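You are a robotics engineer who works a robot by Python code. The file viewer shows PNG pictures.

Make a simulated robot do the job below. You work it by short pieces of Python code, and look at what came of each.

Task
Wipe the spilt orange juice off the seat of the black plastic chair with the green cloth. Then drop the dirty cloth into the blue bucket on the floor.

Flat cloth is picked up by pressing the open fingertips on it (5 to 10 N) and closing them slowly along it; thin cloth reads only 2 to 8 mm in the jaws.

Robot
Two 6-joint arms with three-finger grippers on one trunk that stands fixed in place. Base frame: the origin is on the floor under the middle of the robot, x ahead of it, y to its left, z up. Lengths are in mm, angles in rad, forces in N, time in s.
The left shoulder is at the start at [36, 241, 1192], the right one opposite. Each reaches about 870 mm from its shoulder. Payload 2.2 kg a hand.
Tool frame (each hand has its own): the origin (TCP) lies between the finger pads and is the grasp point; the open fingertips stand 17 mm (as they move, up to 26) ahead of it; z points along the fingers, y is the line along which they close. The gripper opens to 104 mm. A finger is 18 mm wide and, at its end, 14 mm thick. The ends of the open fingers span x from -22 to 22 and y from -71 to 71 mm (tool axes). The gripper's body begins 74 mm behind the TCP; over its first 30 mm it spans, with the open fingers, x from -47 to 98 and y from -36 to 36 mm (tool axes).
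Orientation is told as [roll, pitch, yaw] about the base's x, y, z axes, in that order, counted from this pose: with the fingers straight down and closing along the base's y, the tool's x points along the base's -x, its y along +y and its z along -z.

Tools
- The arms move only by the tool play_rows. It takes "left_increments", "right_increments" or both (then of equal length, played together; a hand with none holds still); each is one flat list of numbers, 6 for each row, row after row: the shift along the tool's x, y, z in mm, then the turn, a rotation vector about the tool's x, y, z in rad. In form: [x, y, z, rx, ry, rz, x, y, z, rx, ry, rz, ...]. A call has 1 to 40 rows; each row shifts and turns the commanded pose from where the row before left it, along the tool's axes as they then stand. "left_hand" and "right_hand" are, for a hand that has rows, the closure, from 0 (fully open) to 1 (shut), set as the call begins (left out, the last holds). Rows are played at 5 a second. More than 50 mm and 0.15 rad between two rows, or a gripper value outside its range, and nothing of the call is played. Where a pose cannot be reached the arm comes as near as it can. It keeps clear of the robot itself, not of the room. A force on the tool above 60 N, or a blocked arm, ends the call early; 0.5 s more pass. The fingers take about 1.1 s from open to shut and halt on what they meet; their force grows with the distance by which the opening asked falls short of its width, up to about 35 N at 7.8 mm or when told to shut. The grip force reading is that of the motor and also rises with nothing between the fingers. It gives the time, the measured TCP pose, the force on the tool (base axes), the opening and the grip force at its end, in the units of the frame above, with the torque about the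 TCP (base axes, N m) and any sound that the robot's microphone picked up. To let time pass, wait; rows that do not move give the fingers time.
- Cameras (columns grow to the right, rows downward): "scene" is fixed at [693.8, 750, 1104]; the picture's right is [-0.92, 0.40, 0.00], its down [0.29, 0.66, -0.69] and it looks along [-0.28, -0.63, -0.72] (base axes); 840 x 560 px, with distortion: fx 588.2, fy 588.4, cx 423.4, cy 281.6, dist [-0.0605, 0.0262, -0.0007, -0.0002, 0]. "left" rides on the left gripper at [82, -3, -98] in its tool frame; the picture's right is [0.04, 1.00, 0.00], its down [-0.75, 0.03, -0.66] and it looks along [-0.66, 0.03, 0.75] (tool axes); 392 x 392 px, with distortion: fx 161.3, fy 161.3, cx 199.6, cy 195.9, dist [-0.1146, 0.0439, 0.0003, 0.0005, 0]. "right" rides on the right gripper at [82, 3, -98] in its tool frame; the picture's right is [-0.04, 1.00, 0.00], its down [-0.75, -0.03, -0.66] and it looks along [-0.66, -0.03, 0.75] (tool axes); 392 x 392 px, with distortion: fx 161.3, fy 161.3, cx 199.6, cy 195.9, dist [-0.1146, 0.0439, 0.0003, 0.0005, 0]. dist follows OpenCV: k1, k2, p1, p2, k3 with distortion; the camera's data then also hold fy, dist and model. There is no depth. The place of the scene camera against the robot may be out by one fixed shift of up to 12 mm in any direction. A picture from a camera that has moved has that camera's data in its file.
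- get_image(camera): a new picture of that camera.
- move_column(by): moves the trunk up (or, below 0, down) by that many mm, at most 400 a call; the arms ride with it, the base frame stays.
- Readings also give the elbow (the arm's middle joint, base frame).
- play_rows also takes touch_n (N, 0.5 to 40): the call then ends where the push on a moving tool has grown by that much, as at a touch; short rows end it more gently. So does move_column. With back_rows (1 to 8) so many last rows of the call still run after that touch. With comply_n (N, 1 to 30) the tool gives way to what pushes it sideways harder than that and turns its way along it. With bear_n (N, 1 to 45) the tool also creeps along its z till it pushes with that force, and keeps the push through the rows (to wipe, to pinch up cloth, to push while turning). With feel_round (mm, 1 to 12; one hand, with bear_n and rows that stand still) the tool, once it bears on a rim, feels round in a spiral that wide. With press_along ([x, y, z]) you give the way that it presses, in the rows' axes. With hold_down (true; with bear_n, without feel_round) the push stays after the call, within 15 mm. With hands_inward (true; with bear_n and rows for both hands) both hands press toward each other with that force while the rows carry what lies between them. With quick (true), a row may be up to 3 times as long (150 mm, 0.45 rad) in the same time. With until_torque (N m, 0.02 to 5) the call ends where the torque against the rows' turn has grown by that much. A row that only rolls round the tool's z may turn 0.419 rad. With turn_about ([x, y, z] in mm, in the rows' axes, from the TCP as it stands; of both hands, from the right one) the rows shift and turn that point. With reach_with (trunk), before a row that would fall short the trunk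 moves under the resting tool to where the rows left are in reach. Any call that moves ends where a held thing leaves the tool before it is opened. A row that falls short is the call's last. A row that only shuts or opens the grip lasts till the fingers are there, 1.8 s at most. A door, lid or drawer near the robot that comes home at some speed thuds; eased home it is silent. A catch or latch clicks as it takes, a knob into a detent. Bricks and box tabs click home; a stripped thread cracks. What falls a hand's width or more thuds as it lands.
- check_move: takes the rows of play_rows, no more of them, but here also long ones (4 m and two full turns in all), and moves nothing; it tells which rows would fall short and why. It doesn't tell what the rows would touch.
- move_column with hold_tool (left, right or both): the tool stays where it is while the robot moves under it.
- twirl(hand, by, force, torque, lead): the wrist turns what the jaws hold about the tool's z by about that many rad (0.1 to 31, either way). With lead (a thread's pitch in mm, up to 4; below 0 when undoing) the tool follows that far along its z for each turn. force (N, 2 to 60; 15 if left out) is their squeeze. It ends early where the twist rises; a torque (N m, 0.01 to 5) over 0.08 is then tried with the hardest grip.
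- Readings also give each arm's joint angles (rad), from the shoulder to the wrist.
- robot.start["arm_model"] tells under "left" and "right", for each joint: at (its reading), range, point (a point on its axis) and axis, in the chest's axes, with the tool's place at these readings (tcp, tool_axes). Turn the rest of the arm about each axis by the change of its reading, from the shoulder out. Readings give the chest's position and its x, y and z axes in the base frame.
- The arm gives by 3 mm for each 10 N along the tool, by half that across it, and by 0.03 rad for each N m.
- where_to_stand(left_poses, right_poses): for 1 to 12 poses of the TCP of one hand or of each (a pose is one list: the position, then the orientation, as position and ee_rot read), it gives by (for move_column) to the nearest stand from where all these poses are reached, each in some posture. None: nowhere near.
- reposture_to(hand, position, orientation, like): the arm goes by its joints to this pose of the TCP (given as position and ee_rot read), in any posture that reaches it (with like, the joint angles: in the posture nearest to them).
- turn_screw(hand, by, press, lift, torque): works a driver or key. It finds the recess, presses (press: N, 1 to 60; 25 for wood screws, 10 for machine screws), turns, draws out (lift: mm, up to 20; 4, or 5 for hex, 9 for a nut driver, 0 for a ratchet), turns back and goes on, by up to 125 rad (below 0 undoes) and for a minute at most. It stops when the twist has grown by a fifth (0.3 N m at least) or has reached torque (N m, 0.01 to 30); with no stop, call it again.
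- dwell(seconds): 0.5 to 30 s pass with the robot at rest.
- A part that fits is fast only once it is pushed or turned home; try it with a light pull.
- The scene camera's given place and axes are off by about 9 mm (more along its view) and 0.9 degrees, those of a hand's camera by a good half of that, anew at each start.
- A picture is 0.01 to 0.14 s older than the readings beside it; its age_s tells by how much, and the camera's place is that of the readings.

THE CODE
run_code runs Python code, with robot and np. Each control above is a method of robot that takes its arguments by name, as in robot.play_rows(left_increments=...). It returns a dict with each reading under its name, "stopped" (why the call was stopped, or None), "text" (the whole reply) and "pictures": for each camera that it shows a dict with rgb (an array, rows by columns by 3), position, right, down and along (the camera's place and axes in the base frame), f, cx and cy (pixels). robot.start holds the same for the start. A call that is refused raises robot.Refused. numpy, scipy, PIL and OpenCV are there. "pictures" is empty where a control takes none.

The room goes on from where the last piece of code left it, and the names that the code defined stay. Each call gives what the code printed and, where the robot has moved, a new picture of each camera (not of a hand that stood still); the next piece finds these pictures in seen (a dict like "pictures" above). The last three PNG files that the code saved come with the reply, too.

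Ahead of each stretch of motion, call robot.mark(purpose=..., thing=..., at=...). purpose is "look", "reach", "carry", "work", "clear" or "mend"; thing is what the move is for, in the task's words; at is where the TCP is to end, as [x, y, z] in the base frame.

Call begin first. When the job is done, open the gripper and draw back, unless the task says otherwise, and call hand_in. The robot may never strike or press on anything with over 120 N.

Request:
begin()

```text
The code runs in /workdir/runs/start0.
clock: 0.0
left_position: [346.2, 295.5, 750.4]
left_ee_rot: [-0.001, 0.001, 0.001]
left_ft_force: [-0.1, 0.0, -0.1]
left_ft_torque: [0.02, 0.01, 0.01]
left_width: 103.9
left_gripper_force: 0.1
left_joint angles: [0.003, 0.244, 0.0, 2.077, 0.269, -2.0, 0.129]
left_elbow: [44.8, 326.8, 859.2]
right_position: [401.3, -241.8, 723.8]
right_ee_rot: [-0.001, 0.0, 0.0]
right_ft_force: [-0.4, 0.1, 0.5]
right_ft_torque: [0.03, 0.01, 0.02]
right_width: 103.9
right_gripper_force: 0.1
right_joint angles: [0.143, 0.003, 0.0, 1.855, 0.003, -1.936, 0.002]
right_elbow: [92.7, -242.7, 849.1]
trunk travel left (down, up): [-385.0, 357.0]
chest position: [15.8, 0.8, 1192.0]
chest axes: [[0.998, 0.0, -0.0633], [0.0, 1.0, 0.0], [0.0633, 0.0, 0.998]]
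at 0 s; pictures: scene, right, left
```

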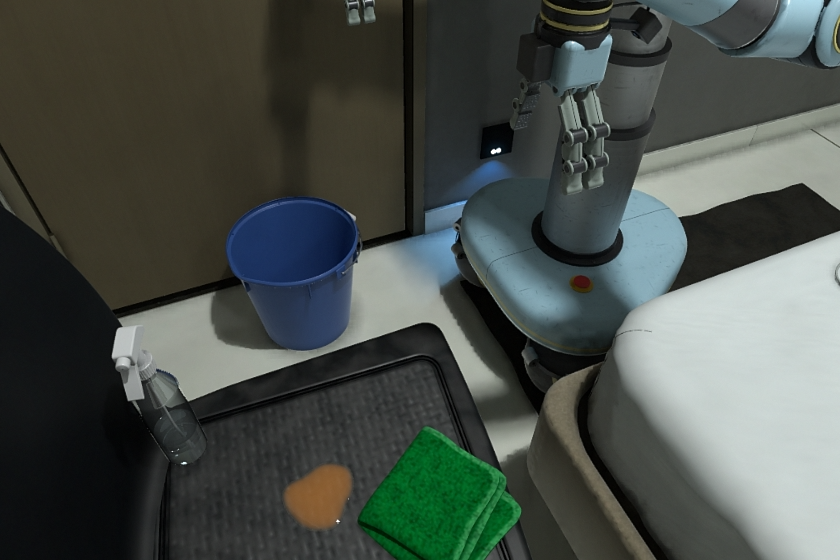

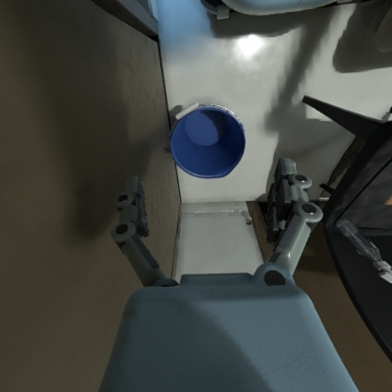

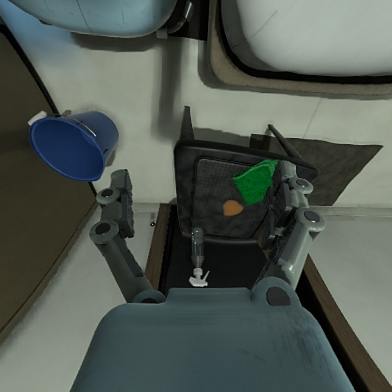

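```python
import cv2
from PIL import Image
S=robot.start
print(S.keys())
P0=S['pictures']
for k,v in P0.items():
    print(k,{a:(b if a!='rgb' else b.shape) for a,b in v.items()})
print(S['arm_model'])
def save(rgb,name,box=None,s=3):
    im=Image.fromarray(np.asarray(rgb).astype(np.uint8))
    if box: im=im.crop(box)
    im=im.resize((int(im.width*s),int(im.height*s)),Image.LANCZOS); im.save(name)
save(P0['scene']['rgb'],'a.png',(100,290,600,560),2.6)
save(P0['left']['rgb'],'b.png',(150,100,350,300),5)
save(P0['right']['rgb'],'c.png',None,2.5)
```

```text
dict_keys(['stopped', 'text', 'clock', 'left_position', 'left_ee_rot', 'left_ft_force', 'left_ft_torque', 'left_width', 'left_gripper_force', 'left_joint angles', 'left_elbow', 'right_position', 'right_ee_rot', 'right_ft_force', 'right_ft_torque', 'right_width', 'right_gripper_force', 'right_joint angles', 'right_elbow', 'trunk travel left (down, up)', 'chest position', 'chest axes', 'pictures', 'arm_model'])
scene {'position': array([ 693.8,  750. , 1104. ]), 'right': array([-0.9168,  0.3993,  0.    ]), 'down': array([ 0.2894,  0.6645, -0.689 ]), 'along': array([-0.2751, -0.6317, -0.7247]), 'f': 588.2, 'cx': 423.4, 'cy': 281.6, 'fy': 588.4, 'dist': array([-0.0605,  0.0262, -0.0007, -0.0002,  0.    ]), 'model': 'radial', 'age_s': 0.028, 'rgb': (560, 840, 3)}
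right {'position': array([ 319.6, -237.5,  821.6]), 'right': array([ 3.930e-02,  9.992e-01, -9.000e-04]), 'down': array([ 0.7548, -0.0291,  0.6553]), 'along': array([ 0.6548, -0.0265, -0.7554]), 'f': 161.3, 'cx': 199.6, 'cy': 195.9, 'fy': 161.3, 'dist': array([-0.1146,  0.0439,  0.0003,  0.0005,  0.    ]), 'model': 'radial', 'age_s': 0.036, 'rgb': (392, 392, 3)}
left {'position': array([264.1, 291.1, 848.7]), 'right': array([-0.0393,  0.9992,  0.001 ]), 'down': array([0.7542, 0.0291, 0.6561]), 'along': array([ 0.6554,  0.0266, -0.7547]), 'f': 161.3, 'cx': 199.6, 'cy': 195.9, 'fy': 161.3, 'dist': array([-0.1146,  0.0439,  0.0003,  0.0005,  0.    ]), 'model': 'radial', 'age_s': 0.035, 'rgb': (392, 392, 3)}
{'left': {'at': [0.00314, 0.24417, 0.0, 2.07659, 0.26878, -2.00085, 0.12933], 'range': [[-1.15192, 2.96706], [-0.40143, 2.56563], [0.0, 0.0], [0.03491, 2.51327], [-2.86234, 2.86234], [-2.00713, 2.00713], [-3.00197, 3.00197]], 'point': [[19.7, 170.2, 0.2], [19.7, 241.1, 0.2], [20.0, 266.0, -99.7], [51.2, 324.1, -332.7], [154.6, 318.7, -310.5], [342.7, 293.4, -208.5], [346.1, 293.4, -263.4]], 'axis': [[0.0, -1.0, 0.0], [1.0, 0.0, 0.0034], [0.0, 0.0, 0.0], [0.0008, -0.9703, -0.2418], [-0.8731, 0.1172, -0.4732], [-0.1286, -0.9917, -0.0082], [-0.0634, -0.0001, 0.998]], 'slides': [False, False, False, False, False, False, False], 'tcp': [356.1, 293.5, -420.3], 'tool_axes': [[-0.998, 0.0, -0.0634], [0.0, 1.0, 0.0001], [0.0634, 0.0001, -0.998]]}, 'right': {'at': [0.14329, 0.00367, 0.0, 1.85494, 0.00384, -1.93522, 0.00105], 'range': [[-1.15192, 2.96706], [-0.40143, 2.56563], [0.0, 0.0], [0.03491, 2.51327], [-2.86234, 2.86234], [-2.00713, 2.00713], [-3.00197, 3.00197]], 'point': [[19.7, -170.3, 0.2], [19.7, -241.2, 0.2], [34.4, -241.6, -101.7], [98.9, -242.5, -335.1], [203.7, -242.5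, -320.7], [399.8, -242.3, -231.4], [403.2, -242.3, -286.3]], 'axis': [[0.0, -1.0, 0.0], [-0.9897, 0.0, -0.1431], [0.0, 0.0, 0.0], [-0.0005, -1.0, 0.0035], [0.9099, 0.001, 0.4148], [0.0011, -1.0, 0.0001], [0.0632, 0.0, -0.998]], 'slides': [False, False, False, False, False, False, False], 'tcp': [413.2, -242.3, -443.1], 'tool_axes': [[-0.998, 0.0, -0.0632], [0.0, 1.0, 0.0], [0.0632, 0.0, -0.998]]}}
at 0 s; pictures: a.png, b.png, c.png
```

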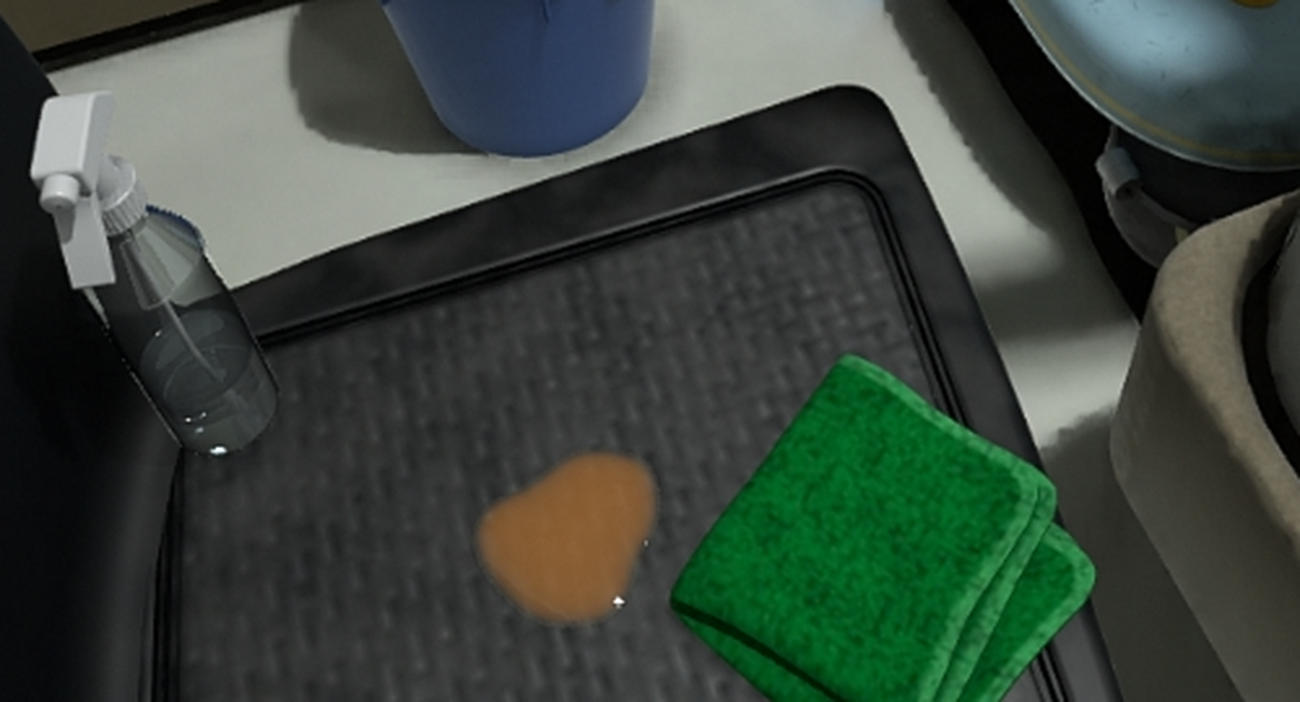

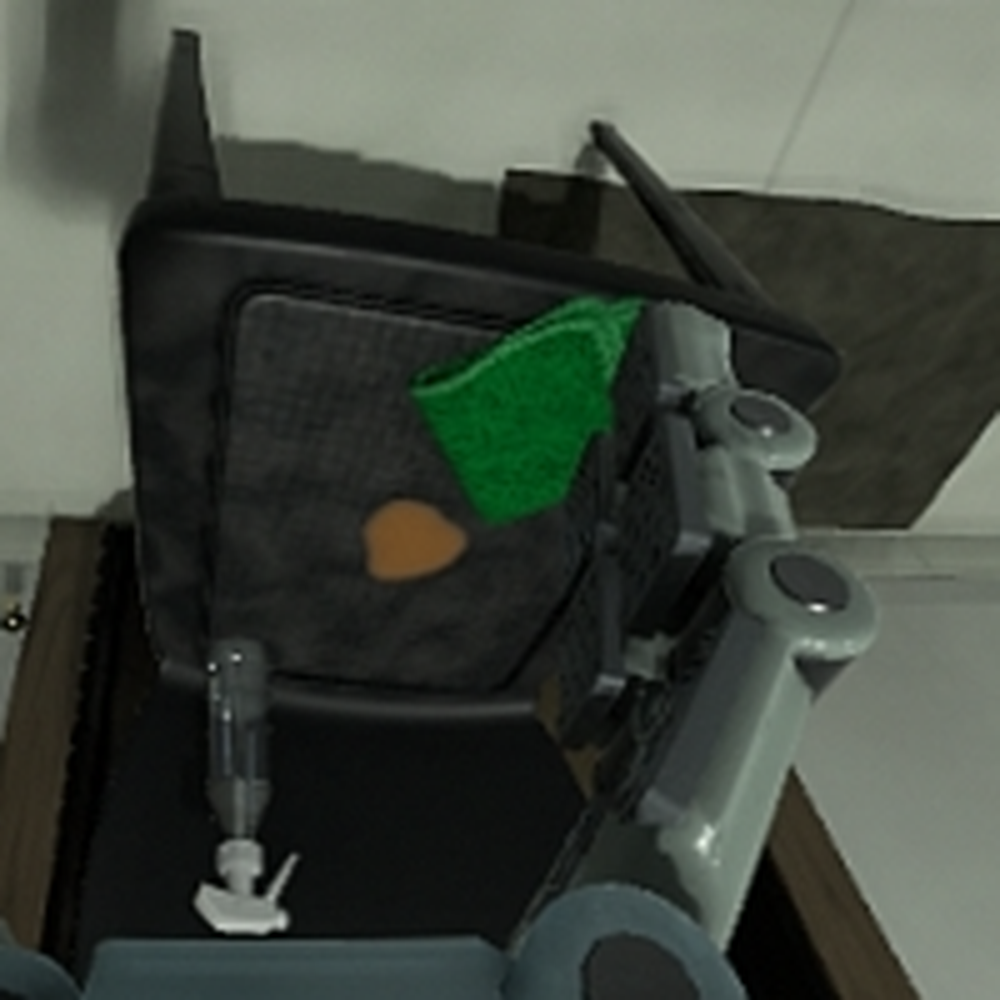

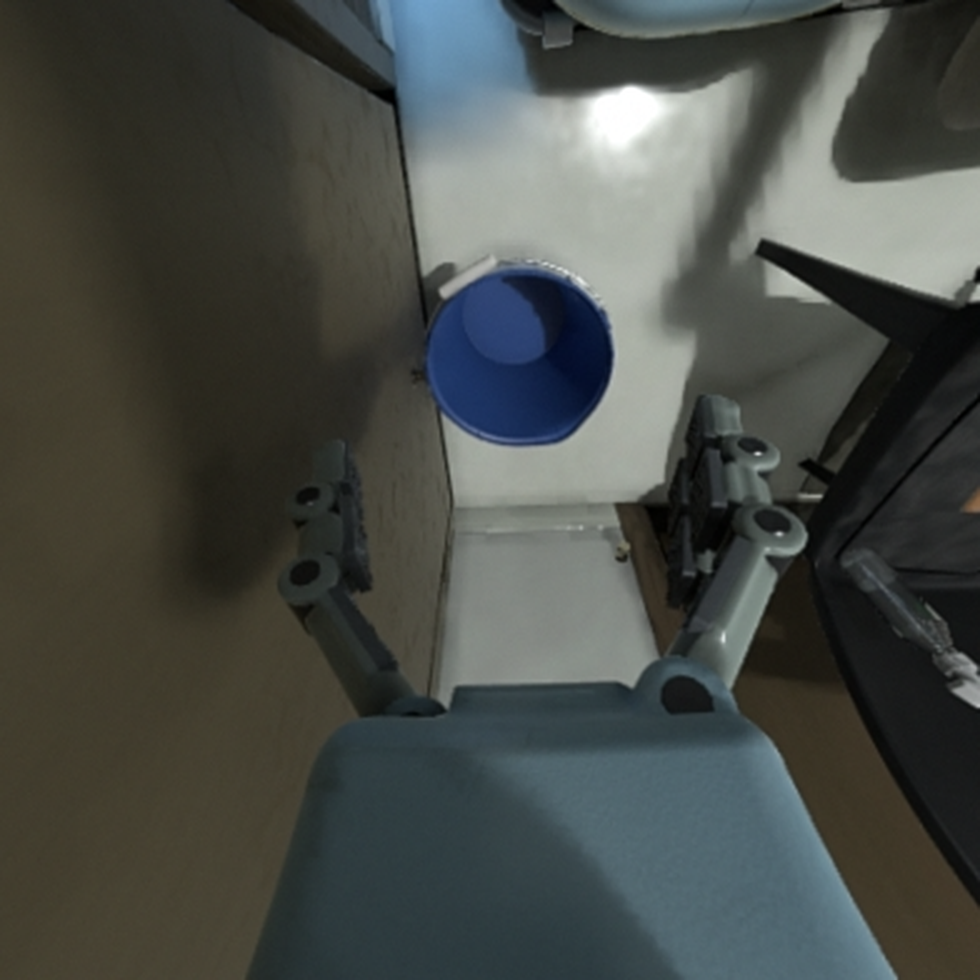

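```python
def ray(p,u,v):
    K=np.array([[p['f'],0,p['cx']],[0,p['fy'],p['cy']],[0,0,1]])
    xy=cv2.undistortPointsIter(np.array([[[u,v]]],float),K,np.array(p['dist']),None,None,(3,100,1e-9))[0,0]
    d=xy[0]*p['right']+xy[1]*p['down']+p['along']
    return np.array(p['position'],float),d/np.linalg.norm(d)
def tri(*obs):
    A=np.zeros((3,3));b=np.zeros(3);R=[]
    for p,u,v in obs:
        o,d=ray(p,u,v);M=np.eye(3)-np.outer(d,d);A+=M;b+=M@o;R.append((o,M))
    X=np.linalg.solve(A,b)
    return X.round(1),[round(float(np.linalg.norm(M@(X-o))),1) for o,M in R]
def onz(p,u,v,z):
    o,d=ray(p,u,v);return (o+d*(z-o[2])/d[2]).round(1)
def proj(p,X):
    K=np.array([[p['f'],0,p['cx']],[0,p['fy'],p['cy']],[0,0,1]])
    Xc=(np.atleast_2d(X)-p['position'])@np.array([p['right'],p['down'],p['along']]).T
    return cv2.projectPoints(Xc.astype(float),np.zeros(3),np.zeros(3),K,np.array(p['dist']))[0][:,0]
sc,L,Rr=P0['scene'],P0['left'],P0['right']
def a(x,y): return (sc,100+x/2.6-0.3,290+y/2.6-0.3)
def b(x,y): return (L,150+x/5-0.4,100+y/5-0.4)
def c(x,y): return (Rr,x/2.5-.3,y/2.5-.3)
print('juice',tri(a(570,538),b(412,541)))
print('cloth corner A',tri(a(848,356),b(414,383)))
print('cloth corner B',tri(a(673,600),b(490,525)))
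print('cloth corner C',tri(a(1052,490),b(590,300)))
print('cloth corner D',tri(a(1093,578),b(642,300)))
print('seat inner corner',tri(a(855,188),b(247,300)))
print('seat outer corner',tri(a(870,92),b(128,232)))
print('bottle nozzle',tri(a(58,190),b(287,918)))
print('bottle neck',tri(a(112,195),b(240,858),c(955,660)))
print('bottle base',tri(a(225,415),b(237,662),c(860,568)))
print('bucket rim centre',tri((sc,293,240),c(520,355),(L,68,148)))
print('bucket handle',tri(c(467,277),(L,37,118)))
for z in (230,250,270):
  print(z,[onz(Rr,x/2.5,y/2.5,z) for x,y in[(428,360),(613,350),(520,265),(520,445)]])
  print(z,[onz(sc,x,y,z) for x,y in[(227,248),(359,234),(298,197),(285,285)]])
print(onz(Rr,512/2.5,318/2.5,5))
```

```text
juice (array([690.9, 430.6, 420.6]), [0.3, 0.3])
cloth corner A (array([538.7, 403.1, 436. ]), [0.6, 0.6])
cloth corner B (array([658.3, 481.1, 434.2]), [0.8, 0.8])
cloth corner C (array([479.1, 500.9, 428.7]), [0.5, 0.5])
cloth corner D (array([480.8, 540.3, 418.2]), [2.8, 2.8])
seat inner corner (array([491.9, 300.3, 421.4]), [2.0, 2.0])
seat outer corner (array([454.2, 232.7, 412.1]), [4.2, 4.2])
bottle nozzle (array([827.9, 337. , 646.7]), [1.9, 1.9])
bottle neck (array([816. , 310. , 606.9]), [4.4, 4.4, 6.9])
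bottle base (array([824.3, 311.4, 443.2]), [6.4, 10.3, 8.4])
bucket rim centre (array([ 558.5, -229.2,  245.3]), [18.6, 12.3, 20.0])
bucket handle (array([ 433. , -285.3,  262.3]), [6.4, 6.4])
230 [array([ 564.4, -357. ,  230. ]), array([558.3, -74.3, 230. ]), array([ 435.2, -214.6,  230. ]), array([ 728.8, -216.9,  230. ])]
230 [array([ 714.7, -275.6,  230. ]), array([ 435. , -202.8,  230. ]), array([ 525.1, -386.3,  230. ]), array([ 625.4, -116. ,  230. ])]
250 [array([ 556.1, -352.9,  250. ]), array([550.3, -79.8, 250. ]), array([ 431.3, -215.3,  250. ]), array([ 715. , -217.6,  250. ])]
250 [array([ 714.2, -252.2,  250. ]), array([ 440.9, -181. ,  250. ]), array([ 529. , -360.3,  250. ]), array([627. , -96.2, 250. ])]
270 [array([ 547.8, -348.9,  270. ]), array([542.2, -85.3, 270. ]), array([ 427.3, -216.1,  270. ]), array([ 701.1, -218.3,  270. ])]
270 [array([ 713.7, -228.7,  270. ]), array([ 446.9, -159.2,  270. ]), array([ 532.8, -334.3,  270. ]), array([628.6, -76.4, 270. ])]
[ 576.9 -222.6    5. ]
at 0 s; pictures: none, as the robot has not moved
```

```python
def ws(lp=None,rp=None):
    kw={}
    if lp: kw['left_poses']=lp
    if rp: kw['right_poses']=rp
    try: print(robot.where_to_stand(**kw)['text'])
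    except robot.Refused as e: print('ref',e)
for yaw in (0,0.58,-0.99):
    print('yaw',yaw)
    ws([[570,490,440,0,0,yaw],[760,431,440,0,0,yaw],[700,490,440,0,0,yaw],[700,370,440,0,0,yaw]])
for z in (400,500,600):
  for yaw in (0,-0.99):
    print('bucket',z,yaw); ws([[560,-200,z,0,0,yaw]])
print('wall',[onz(Rr,x/2.5,y/2.5,0) for x,y in[(396,100),(420,280),(453,500)]],[onz(sc,x,y,0) for x,y in[(120,316),(410,237)]])
save(sc['rgb'],'a.png',(480,200,840,560),2.6)
save(L['rgb'],'b.png',(170,0,392,150),5)
```

```text
yaw 0
by: None
yaw 0.58
by: None
yaw -0.99
by: None
bucket 400 0
by: None
bucket 400 -0.99
by: None
bucket 500 0
by: None
bucket 500 -0.99
by: None
bucket 600 0
by: None
bucket 600 -0.99
by: None
wall [array([ 236.9, -393. ,    0. ]), array([ 497.9, -395.9,    0. ]), array([1064.3, -394.8,    0. ])] [array([1013.9, -405.1,    0. ]), array([ 240.4, -384.7,    0. ])]
at 0 s; pictures: scene, a.png, b.png
```

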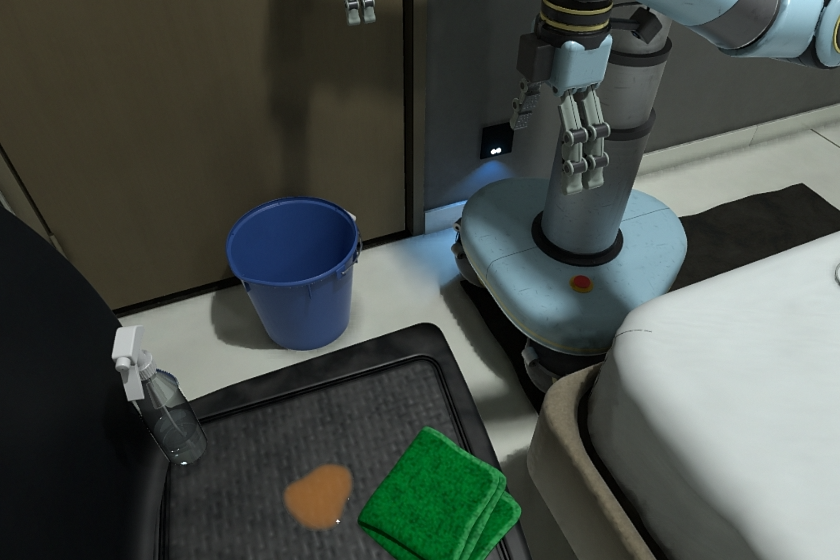

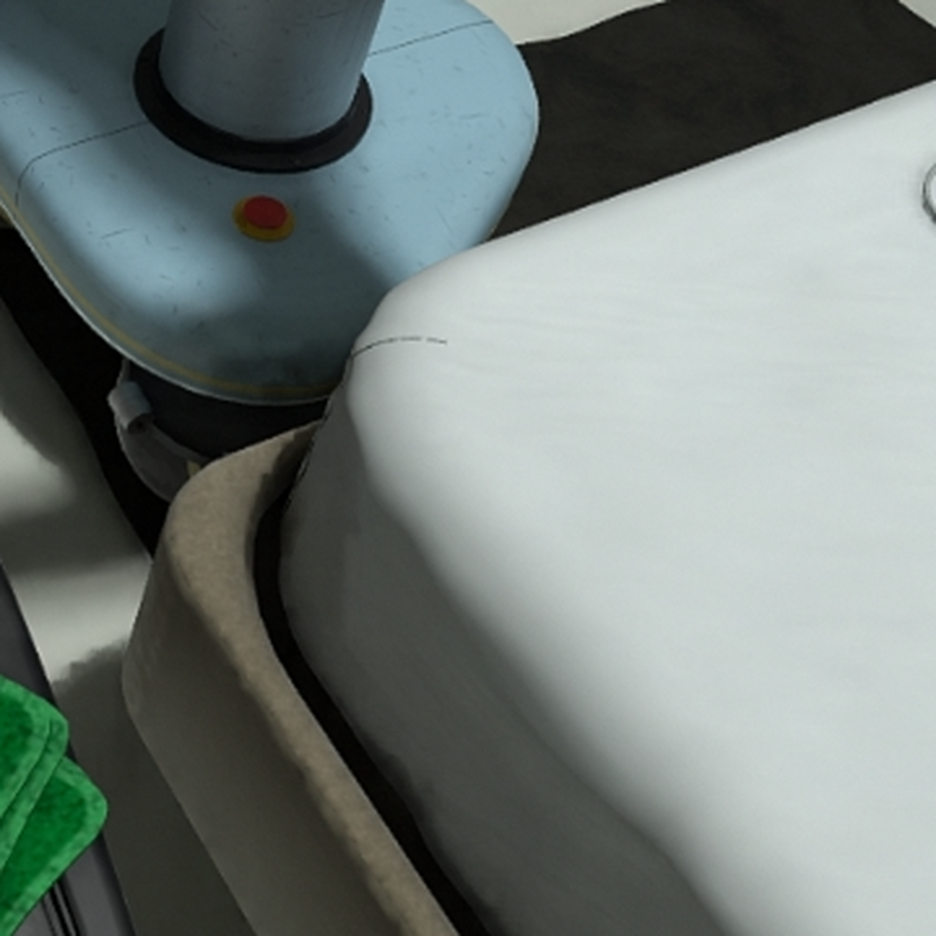

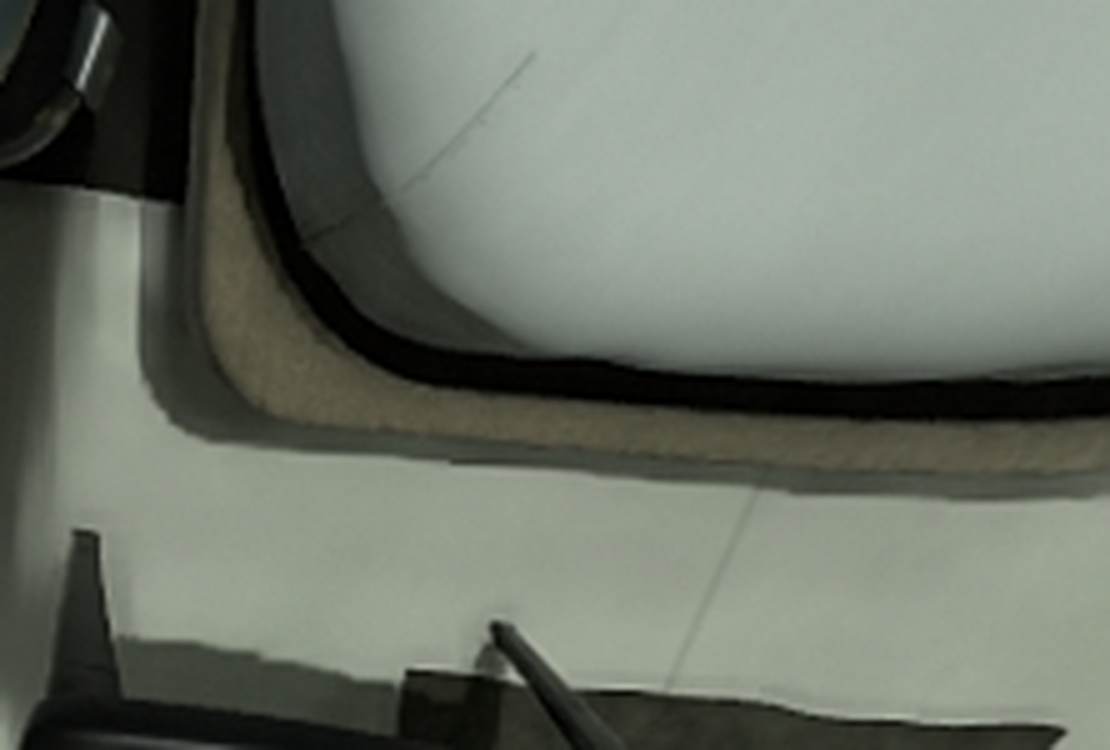

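```python
from scipy.spatial.transform import Rotation as Rot
from scipy.optimize import least_squares
print('mattress seam end',tri((sc,480+446/2.6,200+342/2.6),(L,170+535/5,52/5)))
print('frame corner',tri((sc,480+200/2.6,200+520/2.6),(L,170+260/5,370/5)))
def w1(p,hand='left'):
    try: return robot.where_to_stand(**{hand+'_poses':p if isinstance(p[0],list) else [p]})['by']
    except robot.Refused as e: return 'ref '+str(e)
for pos in ([570,490,440],[691,431,440],[750,431,440]):
    print(pos,[(pt,w1(pos+[0,pt,0])) for pt in (0,-0.2,-0.4,-0.6)])
for pos in ([540,-180,450],[540,-180,600],[500,-140,450],[450,0,600]):
    print(pos,[(pt,w1(pos+[0,pt,-0.8])) for pt in (0,-0.4,-0.8,-1.2)])
print(w1([570,-217,400,0,0,0],'right'))
```

```text
mattress seam end (array([195.5, 411.6, 467.5]), [3.5, 3.5])
frame corner (array([284.1, 358.9, 272. ]), [0.4, 0.4])
[570, 490, 440] [(0, -300.0), (-0.2, -300.0), (-0.4, -300.0), (-0.6, -300.0)]
[691, 431, 440] [(0, None), (-0.2, -300.0), (-0.4, -300.0), (-0.6, -300.0)]
[750, 431, 440] [(0, None), (-0.2, None), (-0.4, None), (-0.6, -300.0)]
[540, -180, 450] [(0, None), (-0.4, None), (-0.8, None), (-1.2, None)]
[540, -180, 600] [(0, None), (-0.4, None), (-0.8, None), (-1.2, None)]
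[500, -140, 450] [(0, None), (-0.4, None), (-0.8, None), (-1.2, None)]
[450, 0, 600] [(0, None), (-0.4, None), (-0.8, None), (-1.2, None)]
-300.0
at 0 s; pictures: scene
```

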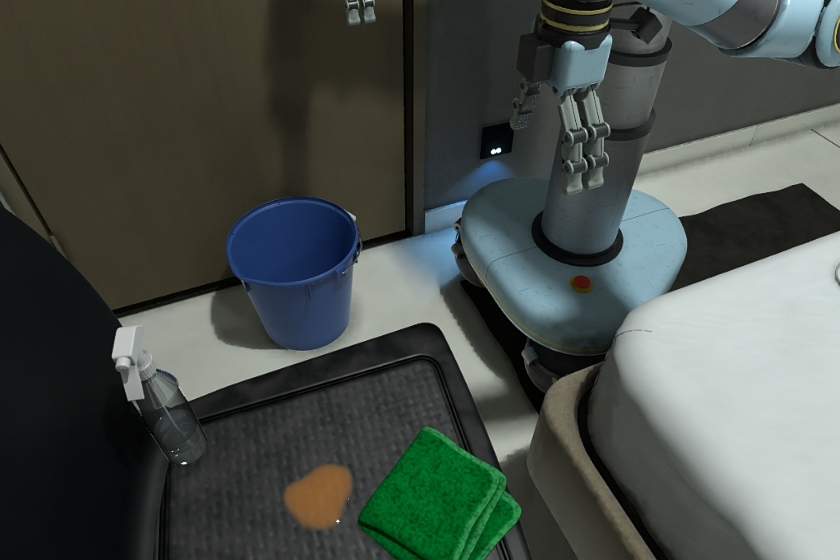

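```python
AM=S['arm_model']
CH=np.array(S['chest axes']).T  # columns = axes
C0=np.array(S['chest position'])
R0=np.diag([-1.,1,-1])
def rpy2R(r): return Rot.from_euler('xyz',r).as_matrix()@R0
def R2rpy(R): return Rot.from_matrix(R@R0.T).as_euler('xyz')
def fk(q,hand='left',chest=C0,ch=None,pts=False):
    ch=CH if ch is None else ch
    m=AM[hand];R=np.eye(3);t=np.zeros(3);Pp=[]
    for i in range(7):
        ax=np.array(m['axis'][i]);p=np.array(m['point'][i])
        Pp.append(ch@(R@p+t)+chest)
        if np.linalg.norm(ax)<.5: continue
        Ri=Rot.from_rotvec(ax/np.linalg.norm(ax)*(q[i]-m['at'][i])).as_matrix()
        t=R@(p-Ri@p)+t;R=R@Ri
    X=ch@(R@np.array(m['tcp'])+t)+chest;RR=ch@R@np.array(m['tool_axes']).T
    return (X,RR,np.array(Pp)) if pts else (X,RR)
print(fk(S['left_joint angles'],pts=True),S['left_position'])
idx=[0,1,3,4,5,6]
def ik(X,R,dz,q0,hand='left',wr=200):
    m=AM[hand];rg=np.array(m['range'])[idx];chest=C0+[0,0,dz]
    def full(x):
        q=np.zeros(7);q[idx]=x;return q
    def f(x):
        p,r=fk(full(x),hand,chest)
        return np.r_[p-X,wr*Rot.from_matrix(r@R.T).as_rotvec()]
    x0=np.clip(np.array(q0)[idx],rg[:,0]+1e-3,rg[:,1]-1e-3)
    s=least_squares(f,x0,bounds=(rg[:,0],rg[:,1]))
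    return full(s.x),np.linalg.norm(s.fun[:3]),np.linalg.norm(s.fun[3:])/wr
np.set_printoptions(precision=2,suppress=True,linewidth=160)
q0=S['left_joint angles']
for dz in (-300,-385):
  for pos in ([570,490,440],[691,431,440],[750,431,440],[730,480,440]):
    for pt in (0,-0.15,-0.3,-0.45):
        q,e,er=ik(np.array(pos),rpy2R([0,pt,0.3]),dz,q0)
        print(dz,pos,pt,q,round(e,1),round(er,3),fk(q,'left',C0+[0,0,dz],pts=True)[2][3])
```

```text
(array([344.73340006, 294.1327849 , 750.06644201]), array([[-1.00001640e+00,  5.16875541e-04,  1.17475263e-03],
       [ 5.10088212e-04,  9.99999798e-01, -3.83649342e-04],
       [-1.17494825e-03, -3.83239933e-04, -1.00001647e+00]]), array([[  35.47326   ,  171.        , 1190.95259   ],
       [  35.47326   ,  241.9       , 1190.95259   ],
       [  29.43477528,  266.78301657, 1091.23002043],
       [  45.79005099,  324.84338792,  856.70891244],
       [ 150.38400295,  319.43685126,  872.34721075],
       [ 344.5389705 ,  294.1354263 ,  962.29099916],
       [ 344.51612676,  294.10883917,  907.28552925]])) [346.2, 295.5, 750.4]
-300 [570, 490, 440] 0 [ 0.82  0.43  0.    0.76  0.31 -1.56 -0.01] 0.0 0.0 [271.22 385.13 684.53]
-300 [570, 490, 440] -0.15 [ 0.66  0.46  0.    1.01  0.37 -1.5   0.06] 0.0 0.0 [233.46 393.99 653.52]
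-300 [570, 490, 440] -0.3 [ 0.53  0.48  0.    1.18  0.4  -1.39  0.12] 0.0 0.0 [199.64 401.83 633.71]
-300 [570, 490, 440] -0.45 [ 0.42  0.51  0.    1.3   0.4  -1.25  0.18] 0.0 0.0 [168.46 408.06 620.01]
-300 [691, 431, 440] 0 [ 1.17  0.26  0.    0.18  0.12 -1.16  0.03] 31.5 0.147 [345.94 331.44 771.38]
-300 [691, 431, 440] -0.15 [ 1.16  0.26  0.    0.18  0.12 -1.07  0.03] 17.2 0.076 [344.54 330.73 767.3 ]
-300 [691, 431, 440] -0.3 [ 1.15  0.26  0.    0.18  0.11 -0.97  0.04] 2.7 0.011 [342.67 329.85 762.12]
-300 [691, 431, 440] -0.45 [ 0.88  0.27  0.    0.65  0.14 -1.04  0.1 ] 0.0 0.0 [297.59 332.44 686.5 ]
-300 [750, 431, 440] 0 [ 1.19  0.24  0.    0.18  0.11 -1.05  0.05] 62.6 0.271 [348.74 324.79 773.9 ]
-300 [750, 431, 440] -0.15 [ 1.17  0.24  0.    0.18  0.1  -0.96  0.06] 49.6 0.199 [347.23 323.85 769.31]
-300 [750, 431, 440] -0.3 [ 1.15  0.24  0.    0.18  0.09 -0.85  0.07] 36.6 0.134 [345.27 322.76 763.71]
-300 [750, 431, 440] -0.45 [ 1.13  0.23  0.    0.18  0.08 -0.74  0.08] 24.0 0.076 [342.69 321.44 756.8 ]
-300 [730, 480, 440] 0 [ 1.18  0.31  0.    0.18  0.14 -1.06 -0.01] 59.8 0.261 [341.95 346.95 773.73]
-300 [730, 480, 440] -0.15 [ 1.16  0.31  0.    0.18  0.14 -0.97 -0.02] 46.6 0.189 [340.23 346.76 769.16]
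-300 [730, 480, 440] -0.3 [ 1.14  0.31  0.    0.18  0.15 -0.86 -0.02] 33.5 0.124 [338.04 346.45 763.57]
-300 [730, 480, 440] -0.45 [ 1.12  0.31  0.    0.18  0.17 -0.75 -0.02] 20.6 0.067 [335.22 345.96 756.67]
-385 [570, 490, 440] 0 [ 0.83  0.48  0.    1.    0.35 -1.8   0.04] 0.0 0.0 [268.34 399.26 606.67]
-385 [570, 490, 440] -0.15 [ 0.7   0.51  0.    1.2   0.41 -1.72  0.11] 0.0 0.0 [236.66 410.27 582.62]
-385 [570, 490, 440] -0.3 [ 0.58  0.55  0.    1.36  0.45 -1.6   0.17] 0.0 0.0 [205.41 421.07 565.7 ]
-385 [570, 490, 440] -0.45 [ 0.46  0.58  0.    1.48  0.46 -1.46  0.24] 0.0 0.0 [174.71 430.93 553.79]
-385 [691, 431, 440] 0 [ 1.3   0.27  0.    0.18  0.09 -1.35  0.03] 18.0 0.091 [357.87 334.88 727.73]
-385 [691, 431, 440] -0.15 [ 1.3   0.27  0.    0.18  0.09 -1.26  0.03] 3.2 0.015 [357.32 334.39 724.94]
-385 [691, 431, 440] -0.3 [ 1.02  0.29  0.    0.7   0.14 -1.37  0.08] 0.0 0.0 [321.48 338.68 640.01]
-385 [691, 431, 440] -0.45 [ 0.86  0.3   0.    0.95  0.15 -1.32  0.13] 0.0 0.0 [292.15 342.27 599.2 ]
-385 [750, 431, 440] 0 [ 1.31  0.25  0.    0.18  0.08 -1.22  0.05] 47.1 0.225 [360.08 327.79 728.76]
-385 [750, 431, 440] -0.15 [ 1.3   0.25  0.    0.18  0.07 -1.13  0.05] 33.0 0.15 [359.4  327.01 725.15]
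-385 [750, 431, 440] -0.3 [ 1.28  0.25  0.    0.18  0.07 -1.04  0.06] 18.8 0.081 [358.47 326.11 720.59]
-385 [750, 431, 440] -0.45 [ 1.27  0.24  0.    0.18  0.06 -0.93  0.07] 4.5 0.018 [357.18 325.02 714.84]
-385 [730, 480, 440] 0 [ 1.3   0.32  0.    0.18  0.1  -1.23 -0.02] 44.4 0.213 [353.1  350.77 728.73]
-385 [730, 480, 440] -0.15 [ 1.29  0.32  0.    0.18  0.11 -1.14 -0.02] 30.3 0.139 [352.18 350.9  725.18]
-385 [730, 480, 440] -0.3 [ 1.28  0.32  0.    0.18  0.12 -1.05 -0.02] 16.0 0.069 [350.97 350.98 720.69]
-385 [730, 480, 440] -0.45 [ 1.26  0.32  0.    0.18  0.13 -0.94 -0.03] 1.5 0.006 [349.37 351.   715.  ]
at 0 s; pictures: none, as the robot has not moved
```

```python
for pt in (0,-0.3,-0.5):
    print(pt,[(x,w1([x,431,440,0,pt,0.3])) for x in (620,650,670,690,710,730,750,770,790)])
def ikpos(X,dz,q0,hand='left',margin=0.04):
    m=AM[hand];rg=np.array(m['range'])[idx]+[margin,-margin];chest=C0+[0,0,dz]
    def full(x):
        q=np.zeros(7);q[idx]=x;return q
    def f(x):
        p,r=fk(full(x),hand,chest)
        return np.r_[p-X,5*(r[2,2]+1),50*r[2,1]]
    x0=np.clip(np.array(q0)[idx],rg[:,0]+1e-3,rg[:,1]-1e-3)
    s=least_squares(f,x0,bounds=(rg[:,0],rg[:,1]))
    return full(s.x)
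for dz in (-300,-385):
  for pos in ([560,-200,450],[560,-200,520],[560,-170,480],[560,-150,480]):
    q=ikpos(np.array(pos),dz,[1,-.35,0,.3,-1,-1.2,0])
    X,R,pp=fk(q,'left',C0+[0,0,dz],pts=True)
    print(dz,pos,q,X,R[:,2],R2rpy(R),w1([float(v) for v in np.r_[X,R2rpy(R)]]))
```

```text
0 [(620, -300.0), (650, -300.0), (670, None), (690, None), (710, None), (730, None), (750, None), (770, None), (790, None)]
-0.3 [(620, -300.0), (650, -300.0), (670, -300.0), (690, -300.0), (710, -300.0), (730, None), (750, None), (770, None), (790, None)]
-0.5 [(620, -300.0), (650, -300.0), (670, -300.0), (690, -300.0), (710, -300.0), (730, -300.0), (750, -300.0), (770, None), (790, None)]
-300 [560, -200, 450] [ 0.87 -0.36  0.    0.13  1.48 -0.91  0.99] [ 558.68 -194.32  451.1 ] [ 0.22 -0.95 -0.2 ] [0.   1.37 1.8 ] None
-300 [560, -200, 520] [ 1.03 -0.36  0.    0.09  1.33 -1.12 -1.99] [ 560.   -199.57  520.  ] [-0.01 -0.98 -0.21] [ 0.   -1.36 -1.58] None
-300 [560, -170, 480] [ 1.09 -0.36  0.    0.08  0.92 -1.11 -1.8 ] [ 560.01 -169.92  480.  ] [-0.09 -0.84 -0.54] [-0.   -1.   -1.68] None
-300 [560, -150, 480] [ 1.14 -0.36  0.    0.07  0.75 -1.18 -1.76] [ 560.01 -149.96  480.  ] [-0.15 -0.74 -0.65] [-0.   -0.86 -1.77] None
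-385 [560, -200, 450] [ 1.06 -0.36  0.    0.09  1.32 -1.17 -1.98] [ 560.02 -199.59  449.99] [-0.05 -0.98 -0.2 ] [ 0.   -1.37 -1.62] None
-385 [560, -200, 520] [ 1.16 -0.36  0.    0.07  1.36 -1.33  1.22] [ 560.09 -199.48  519.96] [-0.17 -0.98 -0.12] [0.   1.46 1.4 ] None
-385 [560, -170, 480] [ 1.23 -0.36  0.    0.07  0.96 -1.35 -1.8 ] [ 560.03 -169.91  479.99] [-0.25 -0.84 -0.48] [-0.   -1.07 -1.86] None
-385 [560, -150, 480] [ 1.27 -0.36  0.    0.07  0.81 -1.41  1.36] [ 560.02 -149.95  479.99] [-0.29 -0.74 -0.6 ] [0.   0.93 1.2 ] None
at 0 s; pictures: scene
```

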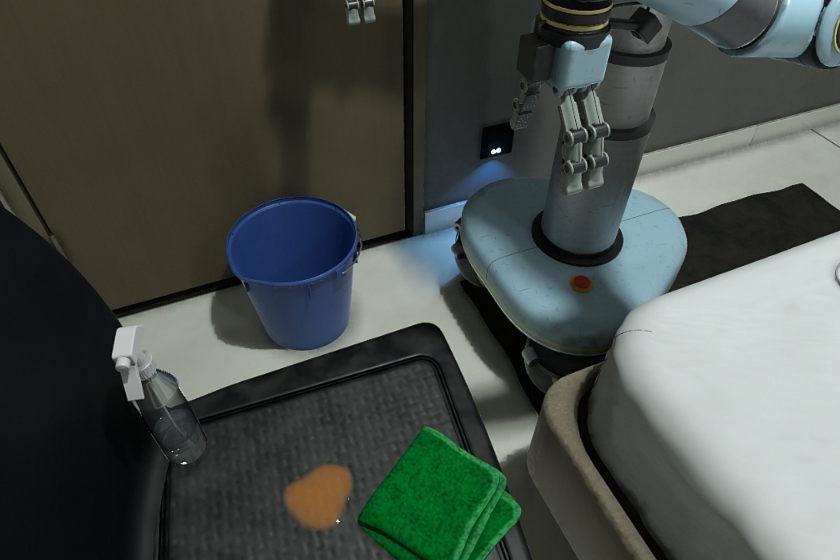

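```python
def rows_from(poses,start):
    X,R=start;out=[]
    for X2,R2 in poses:
        out+=list(R.T@(X2-X))+list(Rot.from_matrix(R.T@R2).as_rotvec());X,R=X2,R2
    return [float(v) for v in out]
def ortho(R): return Rot.from_matrix(R).as_matrix()
curL=(np.array(S['left_position']),rpy2R(S['left_ee_rot']))
for qq in ([1.0,-0.36,0,0.2,1.3,-1.2,-1.98],[0.95,-0.38,0,0.3,1.3,-1.2,-1.98],[1.0,-0.25,0,0.3,1.3,-1.2,-1.98],[1.0,-0.1,0,0.3,1.3,-1.2,-1.98]):
    qs=[np.array(q0)+(np.array(qq)-q0)*t for t in np.linspace(0,1,21)[1:]]
    ps=[(fk(q)[0],ortho(fk(q)[1])) for q in qs]
    print(qq,ps[-1][0])
    print(robot.check_move(left_increments=rows_from(ps,curL))['text'])
```

```text
[1.0, -0.36, 0, 0.2, 1.3, -1.2, -1.98] [ 559.72 -199.05  839.15]
left hand would fall short: row 18, 19, 20 (row 18: the arm would meet the robot's body; short by 13.0 mm and 0.035 rad; no clear posture reaches the last pose from here; with reach_with the robot looks for a place from which the rows are in reach)
[0.95, -0.38, 0, 0.3, 1.3, -1.2, -1.98] [ 558.74 -210.95  851.18]
left hand would fall short: row 17, 18, 19, 20 (row 17: the arm would meet the robot's body; short by 22.0 mm and 0.07 rad; no clear posture reaches the last pose from here; with reach_with the robot looks for a place from which the rows are in reach)
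[1.0, -0.25, 0, 0.3, 1.3, -1.2, -1.98] [ 618.15 -126.72  846.09]
every row is in reach
[1.0, -0.1, 0, 0.3, 1.3, -1.2, -1.98] [656.44 -21.9  817.95]
every row is in reach
at 0 s; pictures: scene
```

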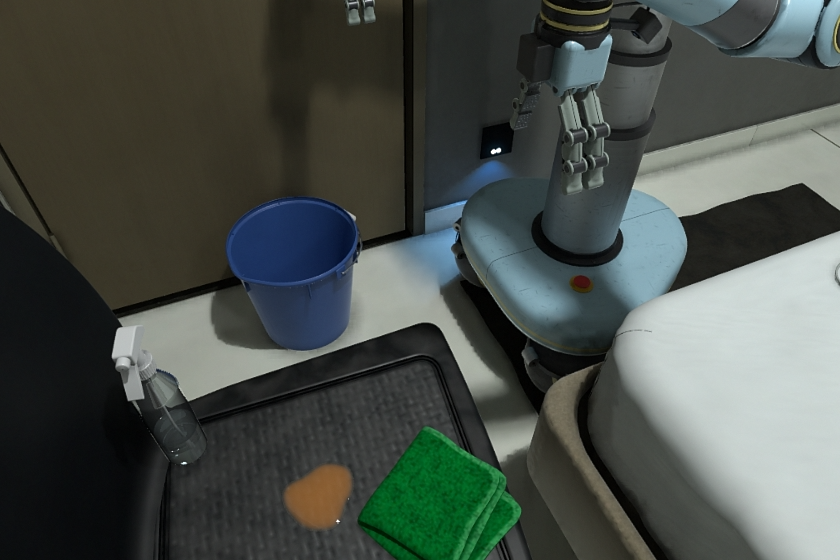

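```python
def chk(ps,start):
    return robot.check_move(left_increments=rows_from(ps,start))['text']
for j1,j4 in ((0.6,0.8),(0.8,0.3),(0.95,0.25),(1.1,0.25),(1.3,0.25)):
    qq=np.array([j1,-0.2,0,j4,1.45,-1.25,-1.0])
    qs=[np.array(q0)+(qq-q0)*t for t in np.linspace(0,1,21)[1:]]
    for k in range(1,17):
        q=qq.copy();q[1]=-0.2-0.01*k;qs.append(q)
    ps=[(fk(q)[0],ortho(fk(q)[1])) for q in qs]
    print(j1,j4,ps[27][0],chk(ps,curL)[:200])
```

```text
0.6 0.8 [ 556.63 -129.69  838.64] left hand would fall short: row 24, 25, 26, 27, 28, 29, 30, 31, 32, 33, 34, 35, 36 (row 24: the arm would meet the robot's body; short by 7.0 mm and 0.017 rad; no clear posture reaches the last pose f
0.8 0.3 [ 535.09 -150.75  776.66] left hand would fall short: row 28, 29, 30, 31, 32, 33, 34, 35, 36 (row 28: the arm would meet the robot's body; short by 4.0 mm and 0.0 rad; no clear posture reaches the last pose from here; with rea
0.95 0.25 [ 581.17 -151.46  839.51] left hand would fall short: row 31, 32, 33, 34, 35, 36 (row 31: the arm would meet the robot's body; short by 8.0 mm and 0.017 rad; no clear posture reaches the last pose from here; with reach_with th
1.1 0.25 [ 627.56 -151.46  925.01] left hand would fall short: row 34, 35, 36 (row 34: the arm would meet the robot's body; short by 7.0 mm and 0.017 rad; no clear posture reaches the last pose from here; with reach_with the robot look
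1.3 0.25 [ 668.6  -151.46 1047.94] left hand would fall short: row 36 (row 36: the arm would meet the robot's body; short by 5.0 mm and 0.0 rad; no clear posture reaches the last pose from here; with reach_with the robot looks for a pl
at 0 s; pictures: scene
```

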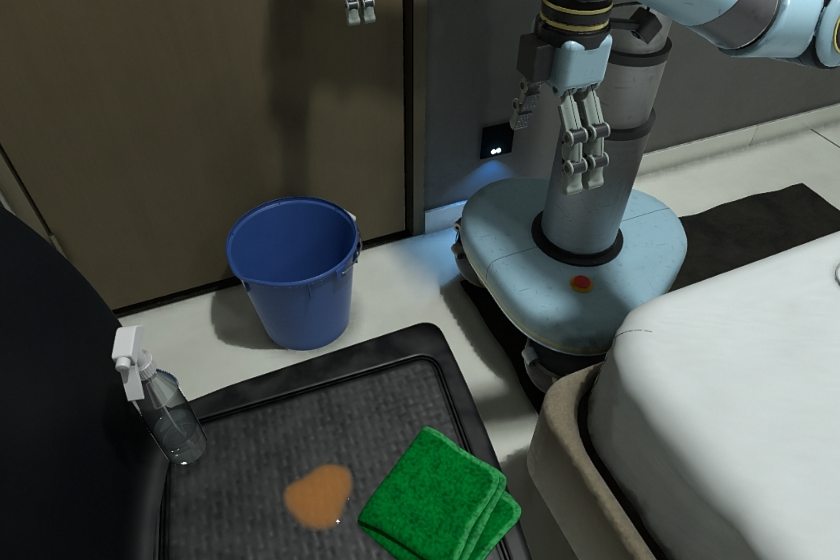

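```python
from scipy.spatial.transform import Slerp
last=S
def cur(): return (np.array(last['left_position'],float),rpy2R(last['left_ee_rot']))
def ease(n,k=0.25):
    t=np.linspace(0,1,201);v=np.minimum(1,np.minimum(t,1-t)/k+0.05);s=np.cumsum(v);s=(s-s[0])/(s[-1]-s[0])
    return np.interp(np.linspace(0,1,n+1)[1:],t,s)
def line(A,B,n,k=0.25):
    sl=Slerp([0,1],Rot.from_matrix([A[1],B[1]]))
    return [(A[0]+(B[0]-A[0])*s,sl(min(1,s)).as_matrix()) for s in ease(n,k)]
def play(ps,start=None,**kw):
    global last
    rows=rows_from(ps,start or cur())
    last=robot.play_rows(left_increments=rows,**kw);show();return last
def show():
    print({k:last.get(k) for k in ('stopped','clock','left_position','left_ee_rot','left_ft_force','left_ft_torque','left_width','left_gripper_force','left_joint angles','left_elbow','chest position')})
T=(np.array([571,488,885.]),rpy2R([0,0,2.148]))
ps=line(cur(),T,20,0.22)
r=np.array(rows_from(ps,cur())).reshape(-1,6);print(np.linalg.norm(r[:,:3],axis=1).max(),np.linalg.norm(r[:,3:],axis=1).max())
q=q0
for X,R in ps:
    q,e,er=ik(X,R,0,q);print(q,round(e,1),round(er,3))
t=chk(ps,cur());print(t)
if t.startswith('every'):
    robot.mark(purpose='reach',thing='green cloth',at=[571,488,452])
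    play(ps,left_hand=0.28)
```

```text
20.284218313489514 0.1339477496831474
[ 0.02  0.26  0.    2.07  0.29 -2.    0.16] 0.0 0.0
[ 0.04  0.28  0.    2.05  0.31 -2.01  0.22] 0.0 0.0
[ 0.06  0.31  0.    2.03  0.34 -2.01  0.31] 0.4 0.004
[ 0.1   0.34  0.    2.    0.38 -2.01  0.44] 0.8 0.007
[ 0.14  0.38  0.    1.97  0.43 -2.01  0.57] 1.2 0.011
[ 0.19  0.41  0.    1.93  0.46 -2.01  0.7 ] 1.4 0.013
[ 0.23  0.44  0.    1.88  0.49 -2.01  0.83] 1.6 0.015
[ 0.28  0.46  0.    1.83  0.51 -2.01  0.94] 1.8 0.017
[ 0.33  0.48  0.    1.78  0.52 -2.01  1.06] 1.9 0.018
[ 0.38  0.49  0.    1.73  0.53 -2.01  1.17] 2.0 0.019
[ 0.44  0.5   0.    1.66  0.53 -2.01  1.27] 2.1 0.019
[ 0.49  0.51  0.    1.6   0.52 -2.01  1.37] 2.0 0.018
[ 0.55  0.51  0.    1.53  0.5  -2.01  1.46] 1.8 0.015
[ 0.61  0.51  0.    1.45  0.48 -2.01  1.55] 1.2 0.009
[ 0.68  0.5   0.    1.37  0.45 -2.01  1.64] 0.0 0.0
[ 0.74  0.5   0.    1.28  0.42 -1.99  1.73] 0.0 0.0
[ 0.8   0.5   0.    1.2   0.4  -1.98  1.81] 0.0 0.0
[ 0.84  0.5   0.    1.14  0.38 -1.96  1.86] 0.0 0.0
[ 0.87  0.5   0.    1.1   0.36 -1.95  1.89] 0.0 0.0
[ 0.88  0.49  0.    1.08  0.36 -1.95  1.91] 0.0 0.0
left hand would fall short: row 8 (row 8: joint 5 at its end (1 is at the shoulder); short by 10.0 mm and 0.07 rad; another posture of the arm reaches the last pose; with reach_with the robot looks for a place from which the rows are in reach)
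at 0 s; pictures: scene
```

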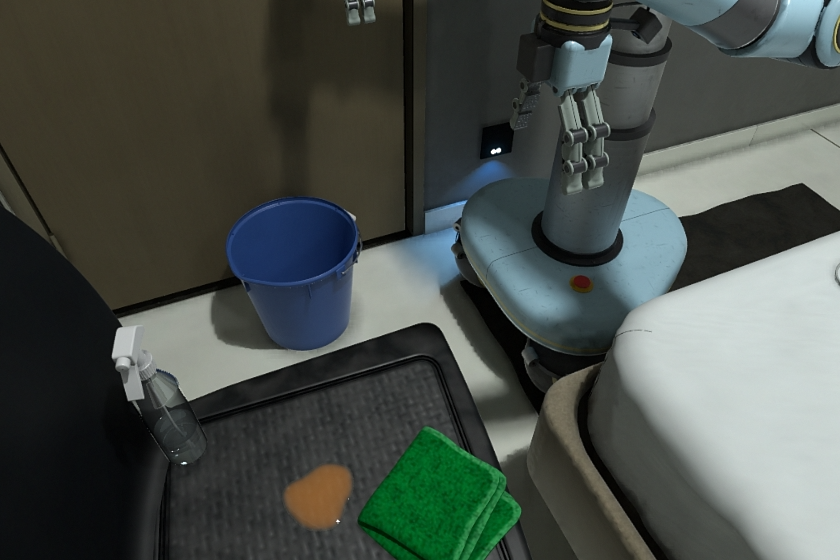

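```python
def jline(qa,qb,n,chest,k=0.25,A=None,B=None,ch=None):
    qa=np.array(qa,float);qb=np.array(qb,float)
    Fa=fk(qa,'left',chest,ch);Fb=fk(qb,'left',chest,ch)
    da=(A[0]-Fa[0]) if A else np.zeros(3);db=(B[0]-Fb[0]) if B else da
    out=[]
    for s in ease(n,k):
        X,R=fk(qa+(qb-qa)*s,'left',chest,ch);out.append((X+da*(1-s)+db*s,ortho(R)))
    return out
qT,e,er=ik(T[0],T[1],0,q)
ps=jline(q0,qT,20,C0,0.22,cur(),T)
def mx(ps,st=None):
    r=np.array(rows_from(ps,st or cur())).reshape(-1,6);return np.linalg.norm(r[:,:3],axis=1).max(),np.linalg.norm(r[:,3:],axis=1).max()
print(mx(ps));print(np.array([p[0] for p in ps]))
t=chk(ps,cur());print(t)
if t.startswith('every'):
    robot.mark(purpose='reach',thing='green cloth',at=[571,488,452])
    play(ps,left_hand=0.28)
```

```text
(np.float64(21.54020628362063), np.float64(0.13958444623671024))
[[349.49 297.25 750.39]
 [357.03 301.33 750.5 ]
 [368.77 307.87 751.08]
 [384.57 317.06 752.67]
 [402.65 328.16 755.66]
 [420.34 339.66 759.88]
 [437.51 351.5  765.27]
 [454.07 363.63 771.8 ]
 [469.94 375.99 779.42]
 [485.04 388.54 788.07]
 [499.3  401.22 797.7 ]
 [512.66 413.96 808.22]
 [525.06 426.71 819.56]
 [536.44 439.41 831.63]
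 [546.78 451.98 844.35]
 [555.98 464.31 857.54]
 [562.86 474.47 868.97]
 [567.38 481.73 877.46]
 [569.99 486.22 882.83]
 [571.   488.   885.  ]]
every row is in reach
{'stopped': None, 'clock': 4.5, 'left_position': [570.9, 486.0, 886.9], 'left_ee_rot': [0.001, 0.001, 2.146], 'left_ft_force': [-0.1, -0.2, -0.4], 'left_ft_torque': [0.02, -0.01, 0.0], 'left_width': 74.8, 'left_gripper_force': 0.0, 'left_joint angles': [0.88, 0.497, 0.0, 1.096, 0.363, -1.955, 1.909], 'left_elbow': [279.1, 406.4, 1007.6], 'chest position': [16.9, 0.1, 1192.5]}
at 5 s; pictures: scene, left
```

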